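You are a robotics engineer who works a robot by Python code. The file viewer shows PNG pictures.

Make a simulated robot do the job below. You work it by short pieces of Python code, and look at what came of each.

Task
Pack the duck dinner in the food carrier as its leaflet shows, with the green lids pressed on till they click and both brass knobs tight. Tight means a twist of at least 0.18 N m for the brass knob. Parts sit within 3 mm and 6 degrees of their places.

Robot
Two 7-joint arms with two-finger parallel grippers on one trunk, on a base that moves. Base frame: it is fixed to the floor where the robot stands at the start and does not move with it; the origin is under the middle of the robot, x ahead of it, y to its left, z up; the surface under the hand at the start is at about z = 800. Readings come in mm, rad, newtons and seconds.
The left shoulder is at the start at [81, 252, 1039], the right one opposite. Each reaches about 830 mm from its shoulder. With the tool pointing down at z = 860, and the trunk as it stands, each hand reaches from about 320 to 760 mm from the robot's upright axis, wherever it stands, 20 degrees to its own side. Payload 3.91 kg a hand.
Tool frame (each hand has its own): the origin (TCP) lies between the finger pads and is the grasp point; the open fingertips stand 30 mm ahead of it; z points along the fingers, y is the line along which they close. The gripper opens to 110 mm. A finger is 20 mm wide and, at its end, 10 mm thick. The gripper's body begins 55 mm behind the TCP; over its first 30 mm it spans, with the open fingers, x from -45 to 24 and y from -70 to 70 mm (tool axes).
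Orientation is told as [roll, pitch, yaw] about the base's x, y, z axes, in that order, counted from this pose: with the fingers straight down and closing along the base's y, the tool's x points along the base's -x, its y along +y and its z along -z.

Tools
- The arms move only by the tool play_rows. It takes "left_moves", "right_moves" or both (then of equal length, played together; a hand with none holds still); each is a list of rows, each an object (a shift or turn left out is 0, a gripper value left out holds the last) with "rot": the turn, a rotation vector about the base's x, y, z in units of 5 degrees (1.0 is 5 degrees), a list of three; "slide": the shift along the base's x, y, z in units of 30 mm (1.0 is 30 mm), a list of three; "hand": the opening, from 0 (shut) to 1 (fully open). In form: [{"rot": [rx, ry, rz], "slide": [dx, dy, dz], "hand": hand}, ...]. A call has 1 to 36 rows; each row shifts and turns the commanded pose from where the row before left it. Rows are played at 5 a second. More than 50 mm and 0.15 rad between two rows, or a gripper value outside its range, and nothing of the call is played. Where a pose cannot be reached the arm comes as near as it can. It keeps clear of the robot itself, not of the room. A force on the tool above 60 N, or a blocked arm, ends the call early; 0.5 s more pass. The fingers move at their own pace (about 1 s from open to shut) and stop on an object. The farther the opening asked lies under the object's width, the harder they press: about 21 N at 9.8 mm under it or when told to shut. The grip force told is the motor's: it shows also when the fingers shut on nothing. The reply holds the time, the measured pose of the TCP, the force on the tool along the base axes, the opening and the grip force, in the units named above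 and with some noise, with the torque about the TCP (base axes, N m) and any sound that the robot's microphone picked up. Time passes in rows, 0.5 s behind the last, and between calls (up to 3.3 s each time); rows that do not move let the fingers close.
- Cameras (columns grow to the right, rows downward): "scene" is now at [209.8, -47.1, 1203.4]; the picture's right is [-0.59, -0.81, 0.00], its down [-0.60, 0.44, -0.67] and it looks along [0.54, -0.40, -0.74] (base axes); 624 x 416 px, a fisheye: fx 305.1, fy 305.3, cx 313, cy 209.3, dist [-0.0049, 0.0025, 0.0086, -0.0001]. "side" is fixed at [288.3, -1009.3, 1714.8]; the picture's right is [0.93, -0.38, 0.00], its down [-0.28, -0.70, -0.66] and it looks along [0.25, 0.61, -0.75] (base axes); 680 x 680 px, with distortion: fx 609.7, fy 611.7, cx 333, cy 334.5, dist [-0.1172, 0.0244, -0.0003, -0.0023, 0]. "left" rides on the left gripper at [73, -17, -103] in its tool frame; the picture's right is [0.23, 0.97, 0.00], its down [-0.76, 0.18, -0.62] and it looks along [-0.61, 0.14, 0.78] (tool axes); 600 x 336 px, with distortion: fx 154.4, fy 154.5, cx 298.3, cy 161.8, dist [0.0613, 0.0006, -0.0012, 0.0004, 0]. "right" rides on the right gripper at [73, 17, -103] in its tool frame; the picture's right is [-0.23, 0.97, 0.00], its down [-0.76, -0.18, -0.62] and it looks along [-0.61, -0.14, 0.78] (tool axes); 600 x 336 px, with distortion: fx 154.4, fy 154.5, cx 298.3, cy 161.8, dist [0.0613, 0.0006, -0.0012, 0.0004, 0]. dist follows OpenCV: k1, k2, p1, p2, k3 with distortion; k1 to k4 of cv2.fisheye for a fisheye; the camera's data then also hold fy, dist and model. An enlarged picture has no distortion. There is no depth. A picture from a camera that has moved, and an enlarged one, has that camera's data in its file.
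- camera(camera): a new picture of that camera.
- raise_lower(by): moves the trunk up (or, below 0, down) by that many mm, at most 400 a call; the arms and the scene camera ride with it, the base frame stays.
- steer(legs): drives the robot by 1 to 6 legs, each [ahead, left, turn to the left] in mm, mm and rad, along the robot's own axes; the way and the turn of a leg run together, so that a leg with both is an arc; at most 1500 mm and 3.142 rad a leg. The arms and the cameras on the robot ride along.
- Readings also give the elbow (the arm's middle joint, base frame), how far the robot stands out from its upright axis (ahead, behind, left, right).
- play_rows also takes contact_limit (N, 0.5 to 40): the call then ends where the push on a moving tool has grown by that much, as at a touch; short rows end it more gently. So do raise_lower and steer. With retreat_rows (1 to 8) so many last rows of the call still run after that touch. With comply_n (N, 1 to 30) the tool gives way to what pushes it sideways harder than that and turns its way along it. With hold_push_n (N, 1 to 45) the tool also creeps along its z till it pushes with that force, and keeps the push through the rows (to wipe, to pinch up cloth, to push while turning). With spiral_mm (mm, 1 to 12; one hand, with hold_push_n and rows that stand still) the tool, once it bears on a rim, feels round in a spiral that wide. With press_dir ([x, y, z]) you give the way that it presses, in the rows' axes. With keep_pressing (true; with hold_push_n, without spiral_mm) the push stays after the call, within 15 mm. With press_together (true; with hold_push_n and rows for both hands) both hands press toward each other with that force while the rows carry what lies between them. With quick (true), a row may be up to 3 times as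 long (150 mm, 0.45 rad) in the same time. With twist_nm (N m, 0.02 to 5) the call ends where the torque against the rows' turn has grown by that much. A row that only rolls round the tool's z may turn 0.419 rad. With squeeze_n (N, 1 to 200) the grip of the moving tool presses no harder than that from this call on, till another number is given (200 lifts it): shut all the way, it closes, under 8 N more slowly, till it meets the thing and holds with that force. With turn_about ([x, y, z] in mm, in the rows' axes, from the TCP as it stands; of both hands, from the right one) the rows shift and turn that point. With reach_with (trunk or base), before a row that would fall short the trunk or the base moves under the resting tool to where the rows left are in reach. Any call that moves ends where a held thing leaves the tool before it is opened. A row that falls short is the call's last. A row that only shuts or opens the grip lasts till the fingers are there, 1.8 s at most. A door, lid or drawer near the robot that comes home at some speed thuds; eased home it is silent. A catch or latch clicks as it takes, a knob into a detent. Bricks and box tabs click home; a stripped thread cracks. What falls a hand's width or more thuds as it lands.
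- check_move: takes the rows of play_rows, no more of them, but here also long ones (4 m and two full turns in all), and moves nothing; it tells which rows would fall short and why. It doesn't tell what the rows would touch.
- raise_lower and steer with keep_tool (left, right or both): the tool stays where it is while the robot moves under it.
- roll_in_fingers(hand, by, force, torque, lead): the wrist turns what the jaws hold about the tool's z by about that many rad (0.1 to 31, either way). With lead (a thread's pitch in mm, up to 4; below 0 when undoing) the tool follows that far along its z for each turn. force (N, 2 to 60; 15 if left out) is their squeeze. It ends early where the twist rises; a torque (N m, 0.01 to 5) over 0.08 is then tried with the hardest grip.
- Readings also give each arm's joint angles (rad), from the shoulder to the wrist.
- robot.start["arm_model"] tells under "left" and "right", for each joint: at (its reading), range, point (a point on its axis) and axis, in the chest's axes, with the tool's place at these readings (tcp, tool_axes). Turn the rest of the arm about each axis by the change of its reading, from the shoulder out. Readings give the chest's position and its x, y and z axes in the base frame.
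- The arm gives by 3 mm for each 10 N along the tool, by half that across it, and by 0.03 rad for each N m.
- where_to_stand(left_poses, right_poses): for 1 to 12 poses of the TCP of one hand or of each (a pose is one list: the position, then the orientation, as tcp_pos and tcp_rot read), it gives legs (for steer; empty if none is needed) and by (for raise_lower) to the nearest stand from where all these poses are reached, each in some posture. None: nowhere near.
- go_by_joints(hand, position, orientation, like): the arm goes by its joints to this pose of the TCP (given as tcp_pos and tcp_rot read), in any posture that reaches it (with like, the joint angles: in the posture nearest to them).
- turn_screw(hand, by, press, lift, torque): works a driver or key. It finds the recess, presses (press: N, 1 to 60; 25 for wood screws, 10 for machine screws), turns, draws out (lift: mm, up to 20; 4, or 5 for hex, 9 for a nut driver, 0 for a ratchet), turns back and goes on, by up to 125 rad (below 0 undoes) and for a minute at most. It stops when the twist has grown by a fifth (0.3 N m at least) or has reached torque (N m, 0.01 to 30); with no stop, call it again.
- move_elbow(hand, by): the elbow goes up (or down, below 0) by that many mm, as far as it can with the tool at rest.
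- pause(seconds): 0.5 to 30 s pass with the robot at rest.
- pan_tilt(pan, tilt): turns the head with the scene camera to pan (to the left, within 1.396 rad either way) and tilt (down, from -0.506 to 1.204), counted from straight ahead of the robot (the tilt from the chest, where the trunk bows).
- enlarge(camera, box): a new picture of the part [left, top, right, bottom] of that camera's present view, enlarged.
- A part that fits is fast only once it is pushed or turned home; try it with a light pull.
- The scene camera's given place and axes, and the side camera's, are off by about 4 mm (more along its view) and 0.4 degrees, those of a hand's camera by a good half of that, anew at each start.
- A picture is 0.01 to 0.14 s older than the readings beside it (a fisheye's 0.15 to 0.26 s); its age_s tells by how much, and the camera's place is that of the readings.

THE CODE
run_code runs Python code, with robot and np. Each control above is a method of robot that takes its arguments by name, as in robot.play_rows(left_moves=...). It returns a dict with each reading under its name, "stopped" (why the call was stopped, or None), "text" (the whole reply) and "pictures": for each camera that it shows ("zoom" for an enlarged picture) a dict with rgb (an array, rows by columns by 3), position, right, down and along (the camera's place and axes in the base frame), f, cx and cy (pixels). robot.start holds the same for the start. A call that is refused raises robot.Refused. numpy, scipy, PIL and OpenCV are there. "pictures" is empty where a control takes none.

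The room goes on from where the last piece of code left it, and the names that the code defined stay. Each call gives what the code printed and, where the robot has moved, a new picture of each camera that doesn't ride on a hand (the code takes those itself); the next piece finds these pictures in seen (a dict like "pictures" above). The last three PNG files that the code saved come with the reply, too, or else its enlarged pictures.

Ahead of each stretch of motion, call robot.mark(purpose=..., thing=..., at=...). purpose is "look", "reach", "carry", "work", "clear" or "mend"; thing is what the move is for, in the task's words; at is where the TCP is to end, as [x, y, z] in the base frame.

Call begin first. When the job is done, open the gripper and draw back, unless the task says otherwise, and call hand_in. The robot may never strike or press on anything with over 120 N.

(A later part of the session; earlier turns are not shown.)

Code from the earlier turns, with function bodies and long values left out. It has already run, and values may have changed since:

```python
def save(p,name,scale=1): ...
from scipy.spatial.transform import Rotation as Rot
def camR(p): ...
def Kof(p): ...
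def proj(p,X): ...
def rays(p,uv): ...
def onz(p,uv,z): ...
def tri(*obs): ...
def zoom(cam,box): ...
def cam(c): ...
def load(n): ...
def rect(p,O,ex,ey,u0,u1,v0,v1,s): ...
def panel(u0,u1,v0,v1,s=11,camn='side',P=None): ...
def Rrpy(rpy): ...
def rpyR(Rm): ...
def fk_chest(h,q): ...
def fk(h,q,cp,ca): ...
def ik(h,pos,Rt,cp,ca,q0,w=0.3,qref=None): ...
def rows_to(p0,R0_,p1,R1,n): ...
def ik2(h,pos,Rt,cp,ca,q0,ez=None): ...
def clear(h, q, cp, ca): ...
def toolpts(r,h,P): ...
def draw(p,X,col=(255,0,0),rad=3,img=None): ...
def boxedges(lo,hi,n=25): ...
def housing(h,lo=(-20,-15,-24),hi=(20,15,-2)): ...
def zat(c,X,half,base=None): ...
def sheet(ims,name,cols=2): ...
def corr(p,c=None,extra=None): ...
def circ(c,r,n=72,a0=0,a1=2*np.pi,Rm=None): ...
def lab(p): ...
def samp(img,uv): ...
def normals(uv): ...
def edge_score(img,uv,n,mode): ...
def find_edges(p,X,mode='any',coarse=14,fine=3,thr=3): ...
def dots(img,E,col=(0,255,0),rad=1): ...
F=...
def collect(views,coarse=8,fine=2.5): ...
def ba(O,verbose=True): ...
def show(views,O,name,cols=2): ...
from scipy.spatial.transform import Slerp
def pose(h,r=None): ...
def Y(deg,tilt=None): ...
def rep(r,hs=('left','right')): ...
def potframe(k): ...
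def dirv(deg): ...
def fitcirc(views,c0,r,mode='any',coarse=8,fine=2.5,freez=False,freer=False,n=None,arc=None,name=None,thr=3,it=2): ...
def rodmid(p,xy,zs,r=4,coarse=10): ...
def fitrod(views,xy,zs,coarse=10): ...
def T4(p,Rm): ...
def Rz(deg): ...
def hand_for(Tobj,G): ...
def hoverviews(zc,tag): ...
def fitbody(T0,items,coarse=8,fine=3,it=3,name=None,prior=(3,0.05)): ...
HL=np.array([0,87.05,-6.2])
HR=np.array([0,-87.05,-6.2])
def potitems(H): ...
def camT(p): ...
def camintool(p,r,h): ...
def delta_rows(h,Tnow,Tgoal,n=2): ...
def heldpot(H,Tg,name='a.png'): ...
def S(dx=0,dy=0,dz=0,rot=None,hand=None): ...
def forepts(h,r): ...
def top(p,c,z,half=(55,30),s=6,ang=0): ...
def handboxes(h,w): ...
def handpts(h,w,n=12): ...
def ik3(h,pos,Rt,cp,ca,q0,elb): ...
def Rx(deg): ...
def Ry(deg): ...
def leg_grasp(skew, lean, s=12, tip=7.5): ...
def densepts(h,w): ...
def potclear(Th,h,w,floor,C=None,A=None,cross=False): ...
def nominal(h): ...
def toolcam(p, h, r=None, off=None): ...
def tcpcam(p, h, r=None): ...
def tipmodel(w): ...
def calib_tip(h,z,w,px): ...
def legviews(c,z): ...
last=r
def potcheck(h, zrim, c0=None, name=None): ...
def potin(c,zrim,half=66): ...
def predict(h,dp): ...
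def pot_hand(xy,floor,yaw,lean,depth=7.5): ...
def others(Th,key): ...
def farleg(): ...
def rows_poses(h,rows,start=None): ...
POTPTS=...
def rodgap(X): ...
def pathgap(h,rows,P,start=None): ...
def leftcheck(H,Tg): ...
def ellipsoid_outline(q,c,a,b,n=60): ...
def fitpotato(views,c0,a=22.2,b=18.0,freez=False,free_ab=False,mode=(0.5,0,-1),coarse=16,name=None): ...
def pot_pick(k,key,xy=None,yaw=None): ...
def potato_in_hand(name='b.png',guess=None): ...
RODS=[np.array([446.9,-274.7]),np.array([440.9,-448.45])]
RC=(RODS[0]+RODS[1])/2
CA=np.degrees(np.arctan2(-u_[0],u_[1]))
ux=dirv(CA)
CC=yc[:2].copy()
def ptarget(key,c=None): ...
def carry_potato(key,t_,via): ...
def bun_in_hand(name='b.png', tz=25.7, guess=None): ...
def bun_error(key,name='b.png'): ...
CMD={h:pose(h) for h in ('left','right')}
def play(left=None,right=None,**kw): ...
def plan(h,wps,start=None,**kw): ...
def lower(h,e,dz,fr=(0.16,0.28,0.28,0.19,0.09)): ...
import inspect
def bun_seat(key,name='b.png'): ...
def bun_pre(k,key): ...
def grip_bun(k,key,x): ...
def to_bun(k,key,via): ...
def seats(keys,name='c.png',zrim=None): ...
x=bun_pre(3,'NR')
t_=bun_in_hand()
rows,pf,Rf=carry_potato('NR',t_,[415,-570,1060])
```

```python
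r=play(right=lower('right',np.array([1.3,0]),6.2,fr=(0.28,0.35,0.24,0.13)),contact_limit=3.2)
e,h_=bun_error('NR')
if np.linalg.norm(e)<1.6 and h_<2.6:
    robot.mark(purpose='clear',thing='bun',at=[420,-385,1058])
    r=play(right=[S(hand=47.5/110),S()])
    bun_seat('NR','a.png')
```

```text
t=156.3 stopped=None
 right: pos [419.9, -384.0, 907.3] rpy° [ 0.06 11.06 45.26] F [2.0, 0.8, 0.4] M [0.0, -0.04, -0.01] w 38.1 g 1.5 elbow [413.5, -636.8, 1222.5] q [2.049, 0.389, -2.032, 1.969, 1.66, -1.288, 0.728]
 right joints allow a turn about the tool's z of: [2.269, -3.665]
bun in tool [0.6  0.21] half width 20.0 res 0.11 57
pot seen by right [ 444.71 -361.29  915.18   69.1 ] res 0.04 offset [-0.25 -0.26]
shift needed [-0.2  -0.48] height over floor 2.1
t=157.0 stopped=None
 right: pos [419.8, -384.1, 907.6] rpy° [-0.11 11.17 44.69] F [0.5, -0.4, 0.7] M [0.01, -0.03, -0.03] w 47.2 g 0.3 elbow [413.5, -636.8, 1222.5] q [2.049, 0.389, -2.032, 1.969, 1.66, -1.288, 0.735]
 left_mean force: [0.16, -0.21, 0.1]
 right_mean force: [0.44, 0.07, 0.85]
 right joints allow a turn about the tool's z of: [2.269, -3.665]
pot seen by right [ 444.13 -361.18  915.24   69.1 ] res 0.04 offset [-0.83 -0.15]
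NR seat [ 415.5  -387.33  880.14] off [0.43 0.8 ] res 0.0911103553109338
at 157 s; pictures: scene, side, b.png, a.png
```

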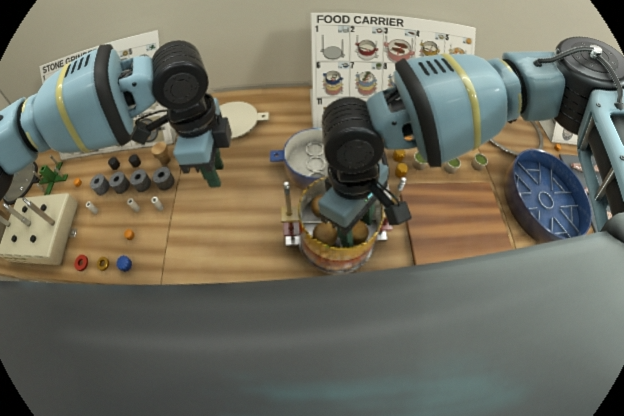

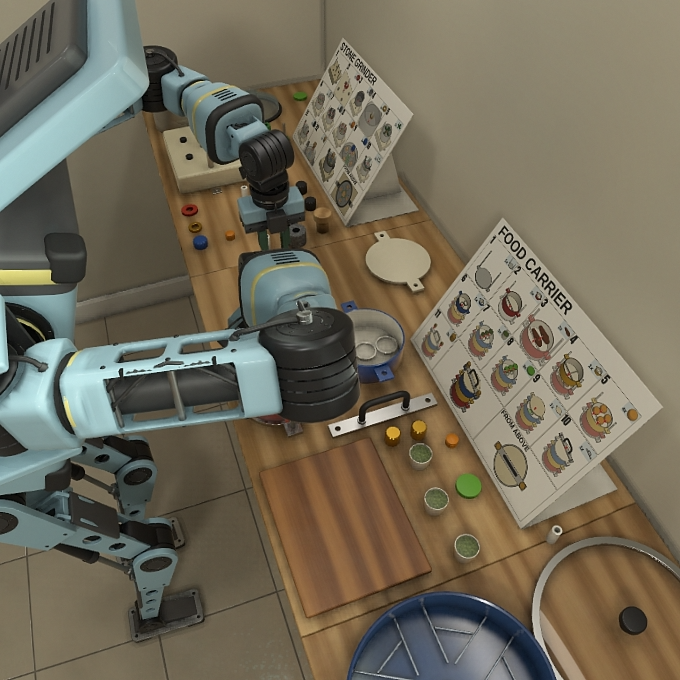

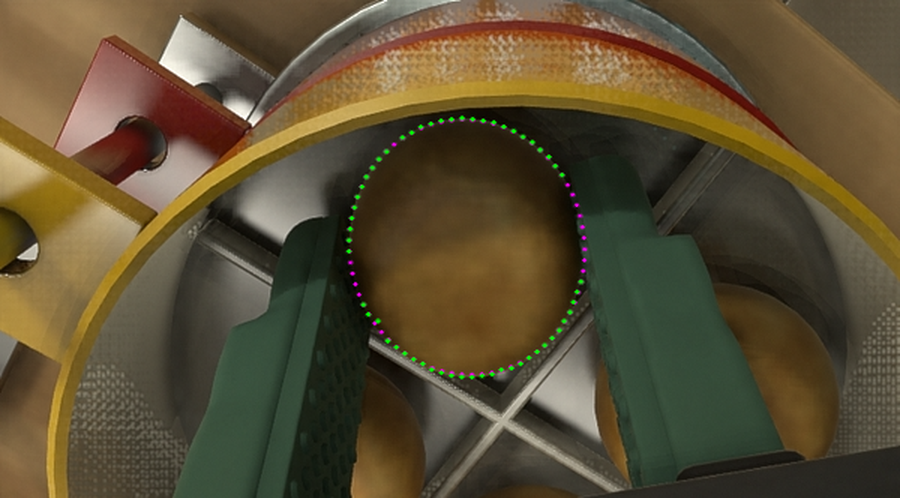

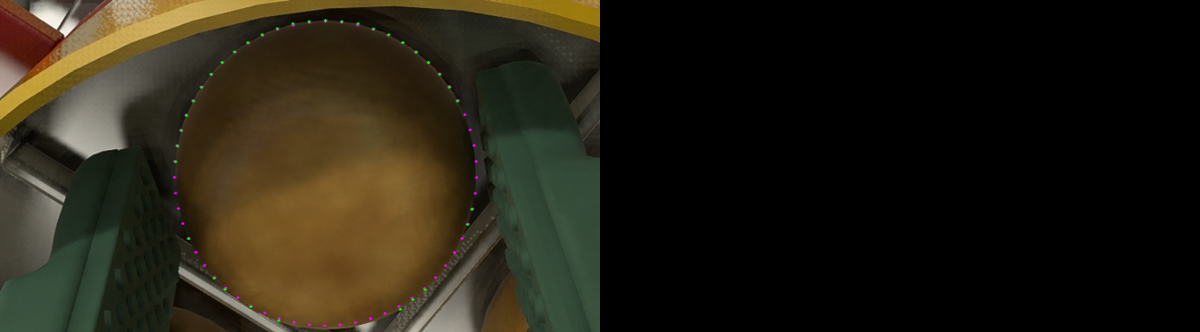

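```python
def blue_now(name='a.png'):
    Sx=cam('scene'); Dx=cam('side'); c=F['blu'][:3]; a=potframe('blu')[1]
    T0=T4(c,Rz(a)); it=[(zat('side',c,75,Dx),[0,0,0],69.1,'chroma_out'),(zat('side',F['bluR'][:3],30,Dx),HR,5,'dark_in'),(zat('side',F['bluL'][:3],30,Dx),HL,5,'dark_in')]
    return fitbody(T0,it,name=name,prior=(3,0.02))
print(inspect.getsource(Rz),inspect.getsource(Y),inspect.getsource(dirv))
TB=blue_now()
cB,aB=potframe('blu'); print(cB,aB)
gdir=aB+150; gB=np.r_[cB+69.4*dirv(gdir),848.0]; RB=Y(aB-120)
CUP={1:np.array([615.,-590]),2:np.array([600.,-673]),3:np.array([607.,-759])}
p,Rm=CMD['right']; R0=Y(CA); sl=Slerp([0,1],Rot.from_matrix([Rm,R0]))
rr=plan('right',[(p+[0,0,50],Rm,47.5/110),([p[0],p[1],1058],Rm,0.5),([510,-540,1062],sl(0.45).as_matrix(),0.5),([*CUP[3],985],R0,0.5),([*CUP[3],910],R0,0.5)],v=40,w=0.13,blend=22,hand0=47.5/110)
n=len(rr); print(n,robot.check_move(right_moves=rr)['text'],pathgap('right',rr,np.vstack(list(densepts('right',55).values())),CMD['right']))
rl=plan('left',[([gB[0]+5,gB[1]+40,950],RB,0.25),(gB+[0,0,62],RB,0.25)],n=9,blend=25)
rl=[S()]*(n-len(rl))+rl
print(gB,robot.check_move(left_moves=rl,right_moves=rr)['text'],pathgap('left',rl,np.vstack(list(densepts('left',28).values())),CMD['left']))
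X=np.vstack(list(densepts('left',28).values()))@RB.T+gB; m=X[:,2]<925; print('gap to yellow pot',np.min(np.linalg.norm(X[m,:2]-CC,axis=1))-70)
```

```text
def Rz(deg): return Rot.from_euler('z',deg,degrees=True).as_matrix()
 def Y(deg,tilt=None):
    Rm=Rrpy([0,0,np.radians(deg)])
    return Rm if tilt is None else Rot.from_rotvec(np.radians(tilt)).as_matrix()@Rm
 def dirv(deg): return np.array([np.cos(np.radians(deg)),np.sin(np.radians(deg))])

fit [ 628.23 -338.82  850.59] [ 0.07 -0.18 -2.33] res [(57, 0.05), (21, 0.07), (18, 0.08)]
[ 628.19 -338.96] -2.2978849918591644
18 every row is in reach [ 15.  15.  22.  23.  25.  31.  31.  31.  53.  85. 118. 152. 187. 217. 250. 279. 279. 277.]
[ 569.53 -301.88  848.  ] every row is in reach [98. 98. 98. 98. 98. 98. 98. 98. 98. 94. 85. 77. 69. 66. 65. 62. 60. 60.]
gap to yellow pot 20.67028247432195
at 157 s; pictures: scene, side, a.png
```

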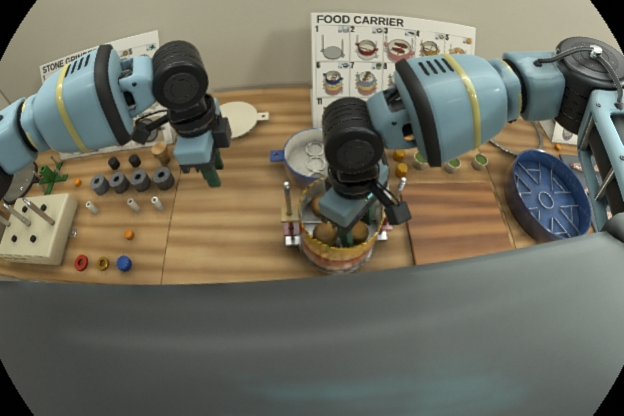

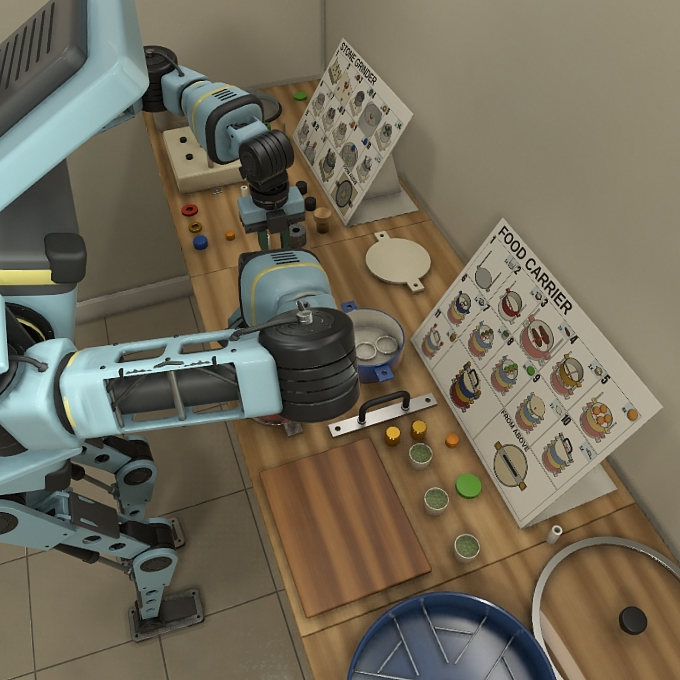

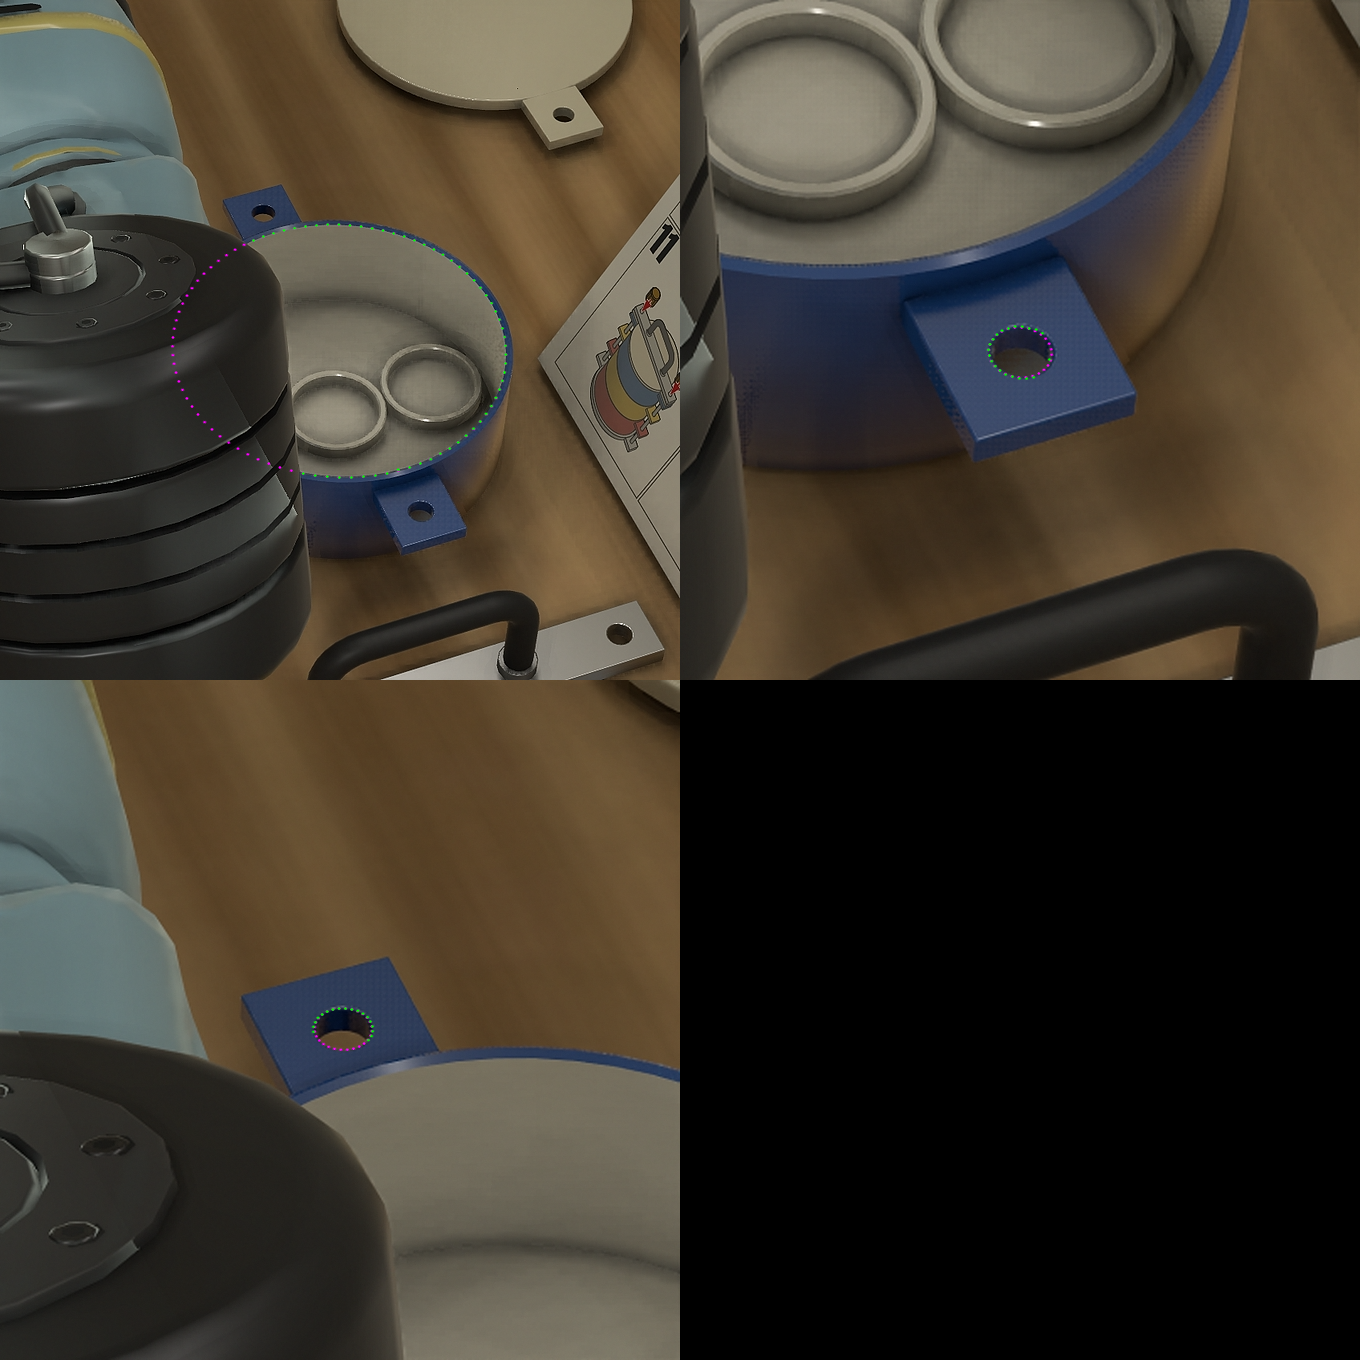

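```python
robot.mark(purpose='reach',thing='blue pot',at=gB.round(1).tolist())
r=play(left=rl,right=rr)
seats(['FR','NL','FL','NR'])
Lc=cam('left'); q=tcpcam(zat('left',F['blu'][:3],130,Lc),'left')
Tl=fitbody(TB,[(q,[0,0,0],69.1,'chroma_out'),(q,HL,5,'dark_in')],coarse=12,fine=5,it=4,prior=(3,0.01),name='a.png')
```

```text
t=161.2 stopped=None
 left: pos [570.0, -301.2, 909.1] rpy° [   0.     -0.06 -122.5 ] F [-1.3, 0.2, -0.6] M [0.0, -0.01, 0.02] w 27.1 g 0.1 elbow [427.1, -33.8, 1155.1] q [1.82, 0.086, -1.717, 1.257, 1.522, -1.393, -0.956]
 right: pos [607.3, -756.4, 909.4] rpy° [ 0.06 -0.23 -2.01] F [-0.3, -0.5, -0.6] M [0.0, 0.02, 0.02] w 55.4 g 0.1 elbow [315.3, -786.3, 1197.9] q [2.004, 0.941, -2.033, 1.194, 1.77, -1.218, 0.244]
 left joints allow a turn about the tool's z of: [1.92, -4.014]
 right joints allow a turn about the tool's z of: [2.793, -3.142]
pot [ 444.14 -360.92  914.7    69.1 ] 0.1700253505756706
FR [-0.26  1.07] 0.3
NL [-0.33  0.55] 0.16
FL [ 0.46 -0.67] 0.3
NR [0.69 1.  ] 0.19
fit [ 628.89 -338.77  849.33] [ 0.14  0.07 -2.33] res [(79, 0.07)]
at 161 s; pictures: scene, side, c.png, a.png
```

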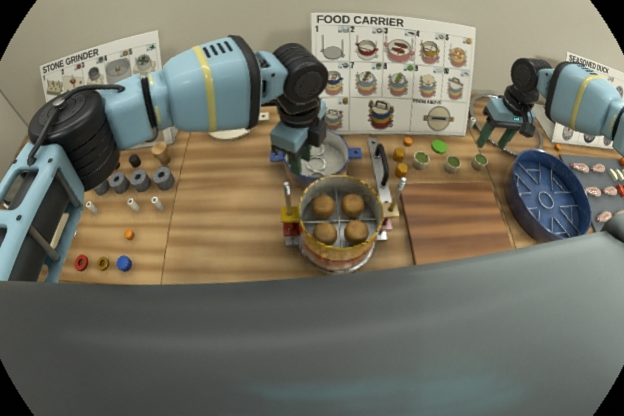

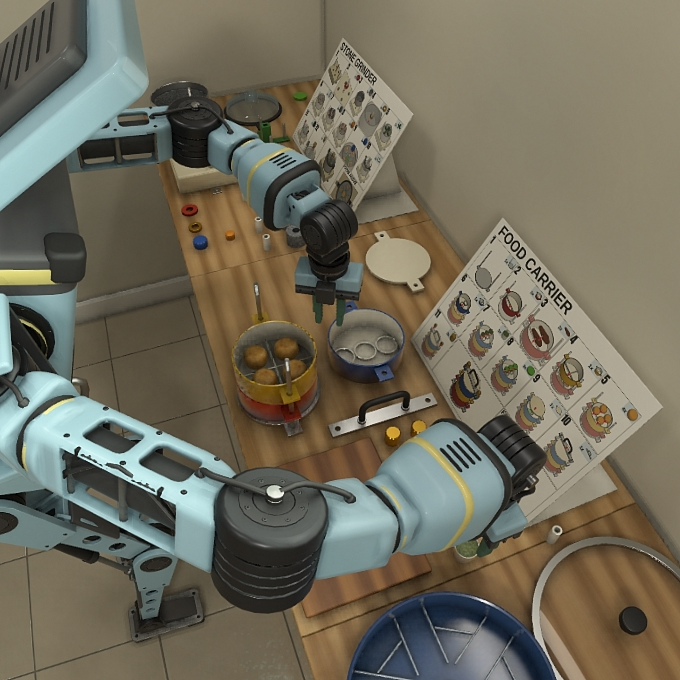

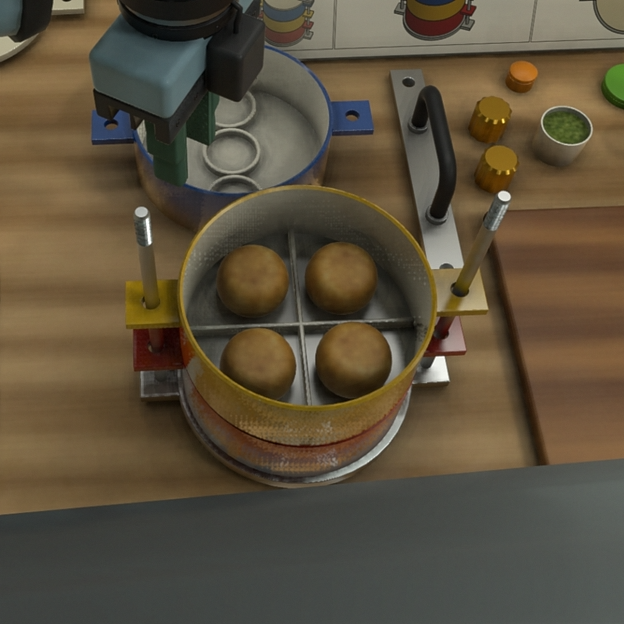

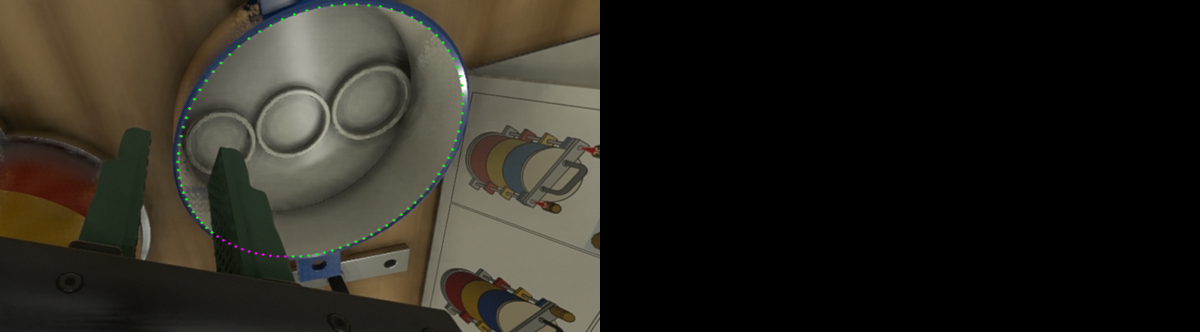

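```python
predict('left',[0,0,-61])
p,Rm=pose('left'); q=np.array(last['left_joint angles']); print(fk('left',q,last['chest position'],last['chest axes'])[2][4:7])
```

```text
predicted elbow [ 422.  -44. 1122.] {'fore': 39, 'body': 44, 'cam': 106, 'wrist': 69}
[[ 491.79 -110.34 1137.12]
 [ 569.7  -300.56 1099.89]
 [ 569.6  -300.54 1044.87]]
at 161 s; pictures: none, as the robot has not moved
```

```python
gB=np.r_[Tl[:2,3]*0.6+0.4*cB+69.6*dirv(gdir),847.5]
r=play(left=plan('left',[(gB,RB)],v=25))
if not r['stopped']:
    r=play(left=[S(hand=0.0),S()])
Lc=cam('left'); q=toolcam(zoom('left',[250,0,550,170]),'left') if False else None
Sx=cam('scene'); Dx=cam('side'); c=F['blu'][:3]
TB2=fitbody(TB,[(zat('side',c,75,Dx),[0,0,0],69.1,'chroma_out'),(zat('scene',c,95,Sx),[0,0,0],69.1,'chroma_out'),(zat('side',F['bluR'][:3],30,Dx),HR,5,'dark_in')],name='a.png',prior=(3,0.02))
p,Rm=pose('left'); GB=np.linalg.inv(T4(p,Rm))@TB2; print(GB)
```

```text
t=162.5 stopped=None
 left: pos [569.4, -301.4, 846.2] rpy° [   0.06   -0.06 -122.5 ] F [-0.5, 0.0, -0.1] M [-0.02, 0.04, -0.02] w 27.1 g 0.1 elbow [418.9, -42.5, 1119.0] q [1.709, 0.051, -1.752, 1.162, 1.445, -1.311, -0.991]
 left joints allow a turn about the tool's z of: [1.92, -4.014]
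t=163.2 stopped=None
 left: pos [569.6, -301.2, 846.1] rpy° [   0.06   -0.06 -122.38] F [-0.1, 0.9, 0.5] M [-0.07, -0.05, 0.1] w 3.6 g 20.6 elbow [418.9, -42.5, 1119.0] q [1.709, 0.051, -1.752, 1.162, 1.445, -1.311, -0.99]
 left_mean force: [0.36, 0.14, 0.01]
 right_mean force: [-0.08, -0.02, 0.38]
 left joints allow a turn about the tool's z of: [1.92, -4.014]
fit [ 628.32 -339.73  850.6 ] [-0.03 -0.04 -2.96] res [(69, 0.07), (46, 0.16), (16, 0.09)]
[[ 0.49  0.87 -0.   -1.09]
 [ 0.87 -0.49  0.   70.23]
 [-0.   -0.   -1.   -4.43]
 [ 0.    0.    0.    1.  ]]
at 163 s; pictures: scene, side, a.png
```

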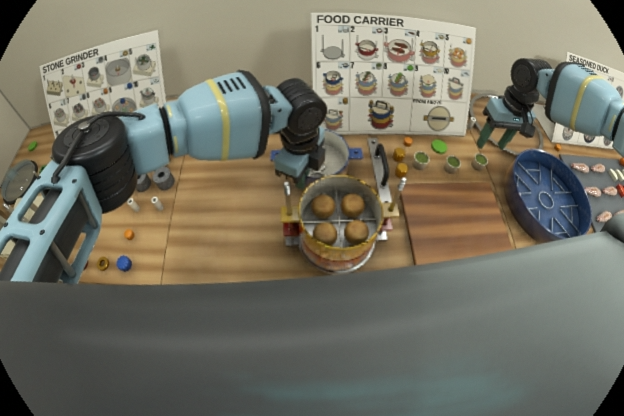

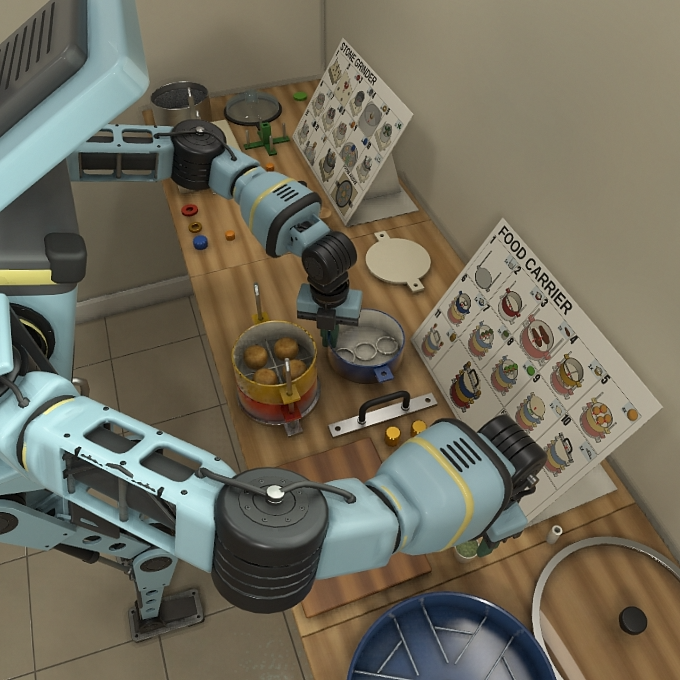

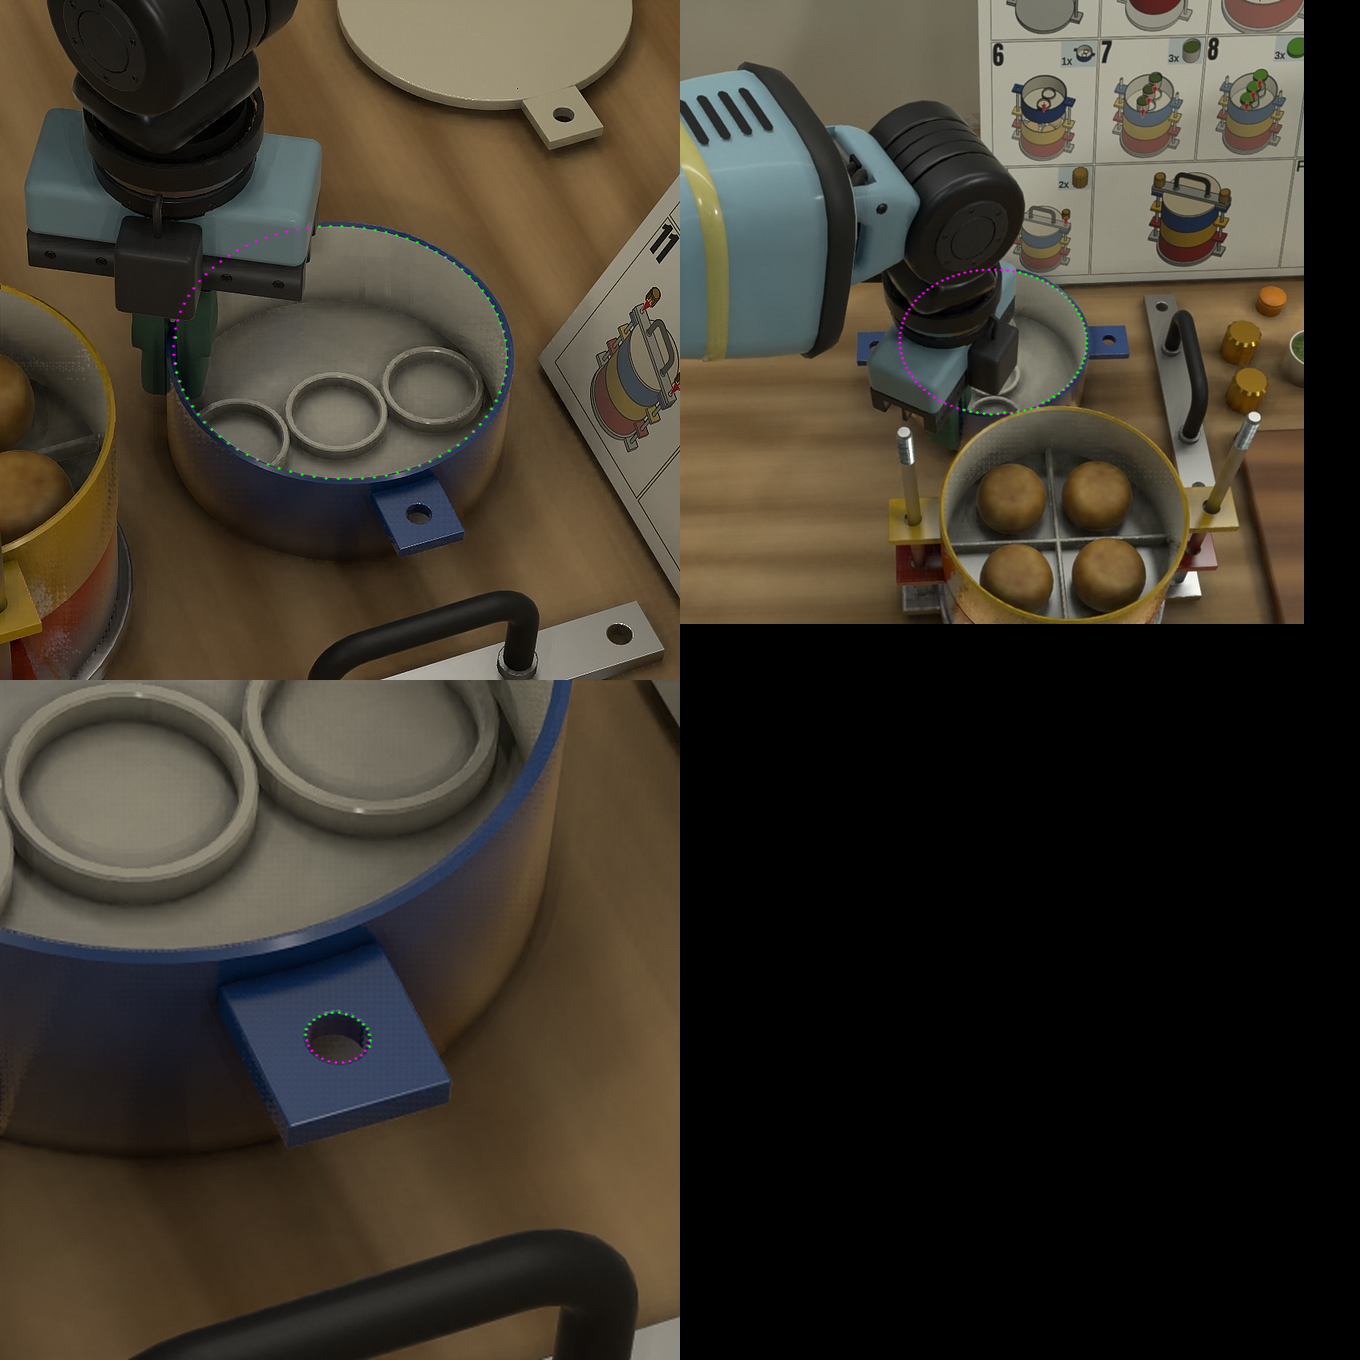

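```python
def PotT(xy,z,a=CA): return T4(np.r_[xy,z],Rz(a))
wp=[hand_for(PotT(TB2[:2,3],915,-2.9),GB),hand_for(PotT(RC+165*ux,1040),GB),hand_for(PotT(RC+30*ux,1042),GB),hand_for(PotT(RC,1032),GB),hand_for(PotT(RC,1015.5),GB)]
rl=plan('left',wp,v=32,w=0.1,blend=18)
Pp=POTPTS@GB[:3,:3].T+GB[:3,3]
print(len(rl),wp[-1][0],robot.check_move(left_moves=rl)['text'],pathgap('left',rl,np.vstack([Pp]+list(densepts('left',4).values())),CMD['left']))
print(POTPTS.min(0),POTPTS.max(0))
for T in rows_poses('left',rl,CMD['left'])[3::4]: print((T@GB)[:3,3].round())
```

```text
14 [ 384.52 -324.05 1011.06] every row is in reach [60. 60. 59. 57. 58. 68. 86. 79. 54. 37. 24. 13. 11. 11.]
[ -72. -103.  -52.] [ 72. 103.   0.]
[ 628. -340.  864.]
[ 628. -340.  890.]
[ 627. -341.  920.]
[ 623. -347.  949.]
[ 619. -353.  977.]
[ 614. -360. 1006.]
[ 607. -366. 1033.]
[ 584. -366. 1040.]
[ 554. -365. 1041.]
[ 524. -364. 1041.]
[ 494. -363. 1042.]
[ 465. -362. 1039.]
[ 445. -362. 1027.]
[ 444. -362. 1016.]
at 163 s; pictures: scene, side
```

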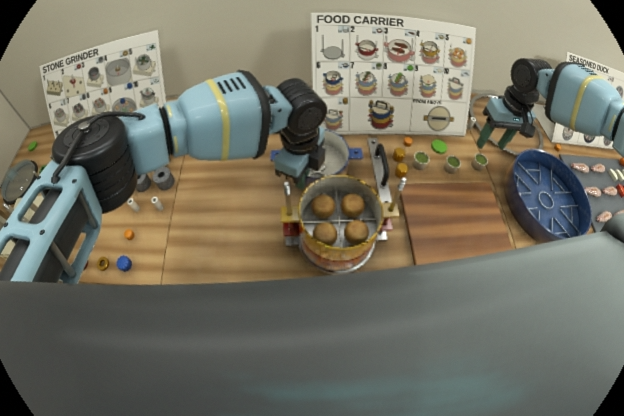

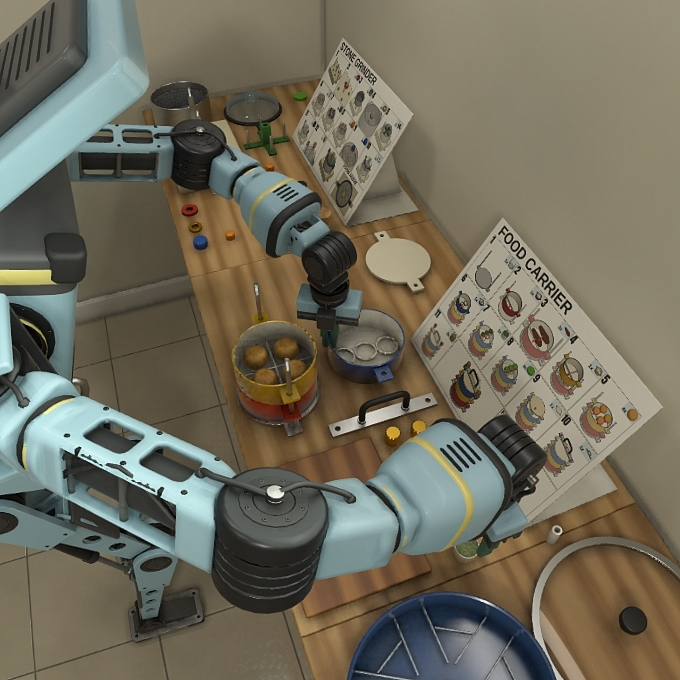

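```python
robot.mark(purpose='carry',thing='blue pot',at=[384.5,-324,962])
r=play(left=rl)
def hv(zc,tag):
    H=hoverviews(zc,tag); p,Rm=pose('left'); Tg=T4(p,Rm)@GB
    H['l']=zoom('left',[250,0,490,135]); H['l']['cam']='left'
    return H,Tg
H,Tg=hv(1010,'blu')
Tf=heldpot(H,Tg); 
try: leftcheck(H,Tg)
except Exception as ex: print('ERR',ex)
sheet([H['l']['rgb'],H['sL']['rgb'],H['sR']['rgb'],H['dL']['rgb']],'b.png')
```

```text
t=166.4 stopped=None
 left: pos [385.7, -324.9, 1010.9] rpy° [  -0.17   -0.11 -121.52] F [-0.3, -0.1, -2.3] M [0.06, 0.14, 0.01] w 3.6 g 21.5 elbow [426.4, -17.3, 1215.8] q [1.99, 0.127, -1.606, 1.941, 1.625, -1.524, -0.312]
 left joints allow a turn about the tool's z of: [2.618, -3.316]
fit [ 443.93 -361.93 1016.85] [ 0.11  0.29 -2.52] res [(74, 0.1), (44, 0.36), (27, 0.11)]
  hole underside [ 447.7  -274.94 1004.82] to rod [-0.8   0.24]
  hole underside [ 440.04 -448.87 1004.47] to rod [0.86 0.42]
fit [ 444.12 -362.1  1015.78] [ 0.14  0.25 -2.72] res [(29, 0.03), (25, 0.19)]
left cam: hole [ 448.19 -275.11 1003.78] shift needed along [-0.49 -0.87] 0.73
at 166 s; pictures: scene, side, a.png, b.png
```

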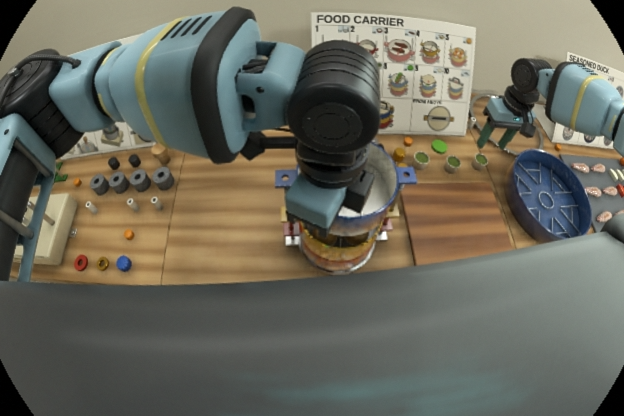

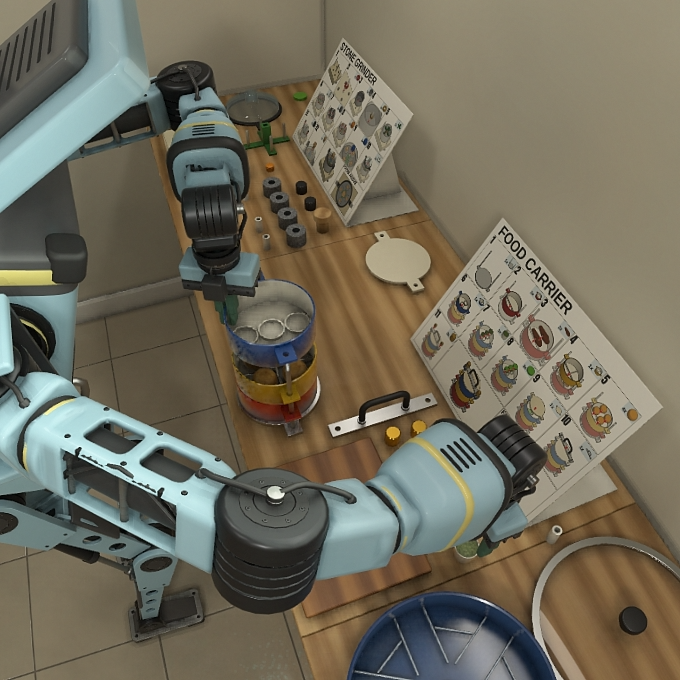

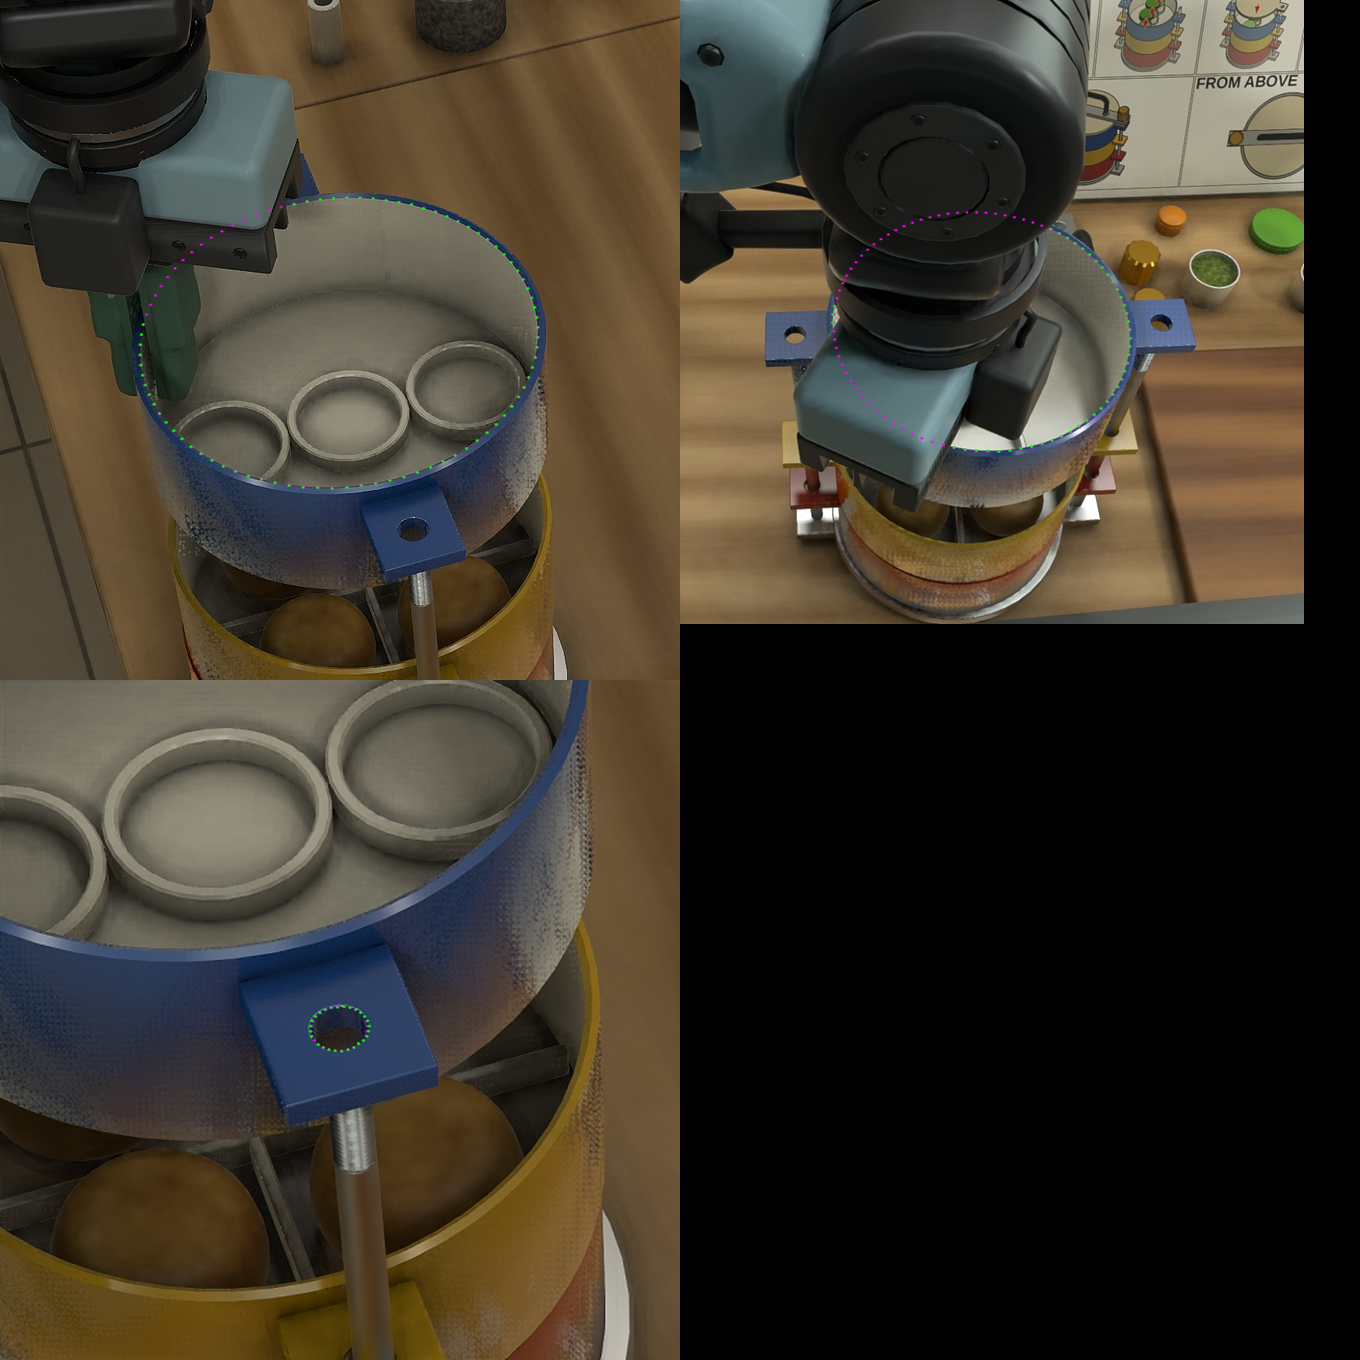

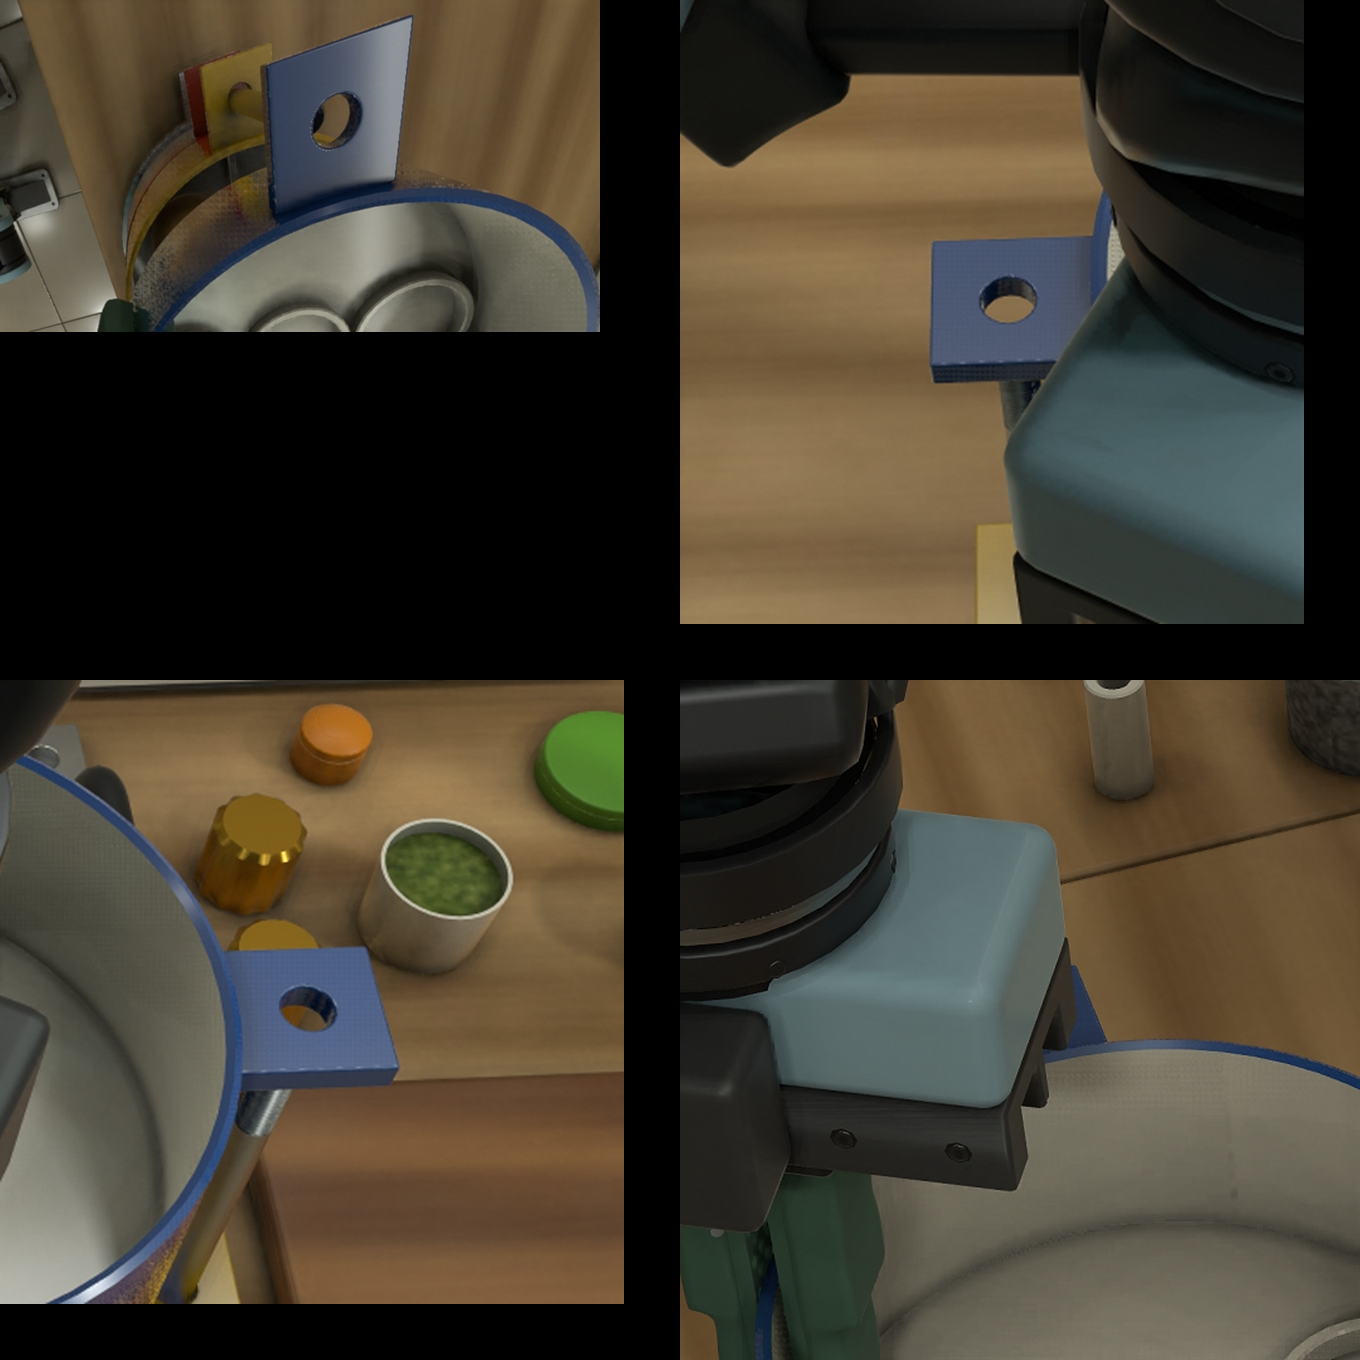

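```python
for v,i,zs in ((H['dR'],1,np.arange(955,985,2.)),(H['sR'],1,np.arange(935,985,3.))):
    m=rodmid(corr(v) if False else v,RODS[i],zs,coarse=8); print(m, 'rod offset along normal',round(m[1]-m[0]@RODS[i],2))
```

```text
(array([ 0.96, -0.27]), np.float64(544.6834205208705), np.float64(-0.400000000000027), np.float64(0.18457027863731187)) rod offset along normal 0.07
(array([-0.55, -0.83]), np.float64(129.39811008347937), np.float64(-1.7000000000000224), np.float64(0.21930939986388492)) rod offset along normal 0.33
at 166 s; pictures: none, as the robot has not moved
```

```python
r=play(left=[S(-0.25,-0.2,-1.5,rot=[0,0,0.35]),S(-0.15,-0.15,-3,rot=[0,0,0.2]),S(dz=-4),S(dz=-4),S(dz=-5),S(dz=-5.5)],contact_limit=4)
H,Tg=hv(992,'blu2'); Tf=heldpot(H,Tg)
```

```text
t=168.1 stopped=None
 left: pos [383.1, -323.8, 987.4] rpy° [  -0.06    0.23 -121.07] F [0.4, 0.4, -2.1] M [0.05, 0.1, 0.02] w 3.6 g 20.8 elbow [429.8, -20.4, 1200.6] q [1.951, 0.124, -1.646, 1.946, 1.567, -1.496, -0.293]
 left joints allow a turn about the tool's z of: [2.618, -3.316]
fit [ 442.63 -361.72  992.89] [ 0.17 -0.1  -1.57] res [(74, 0.08), (44, 0.07), (9, 0.12)]
  hole underside [ 445.03 -274.67  980.94] to rod [ 1.87 -0.03]
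  hole underside [ 440.27 -448.7   980.44] to rod [0.63 0.25]
at 168 s; pictures: scene, side, a.png
```

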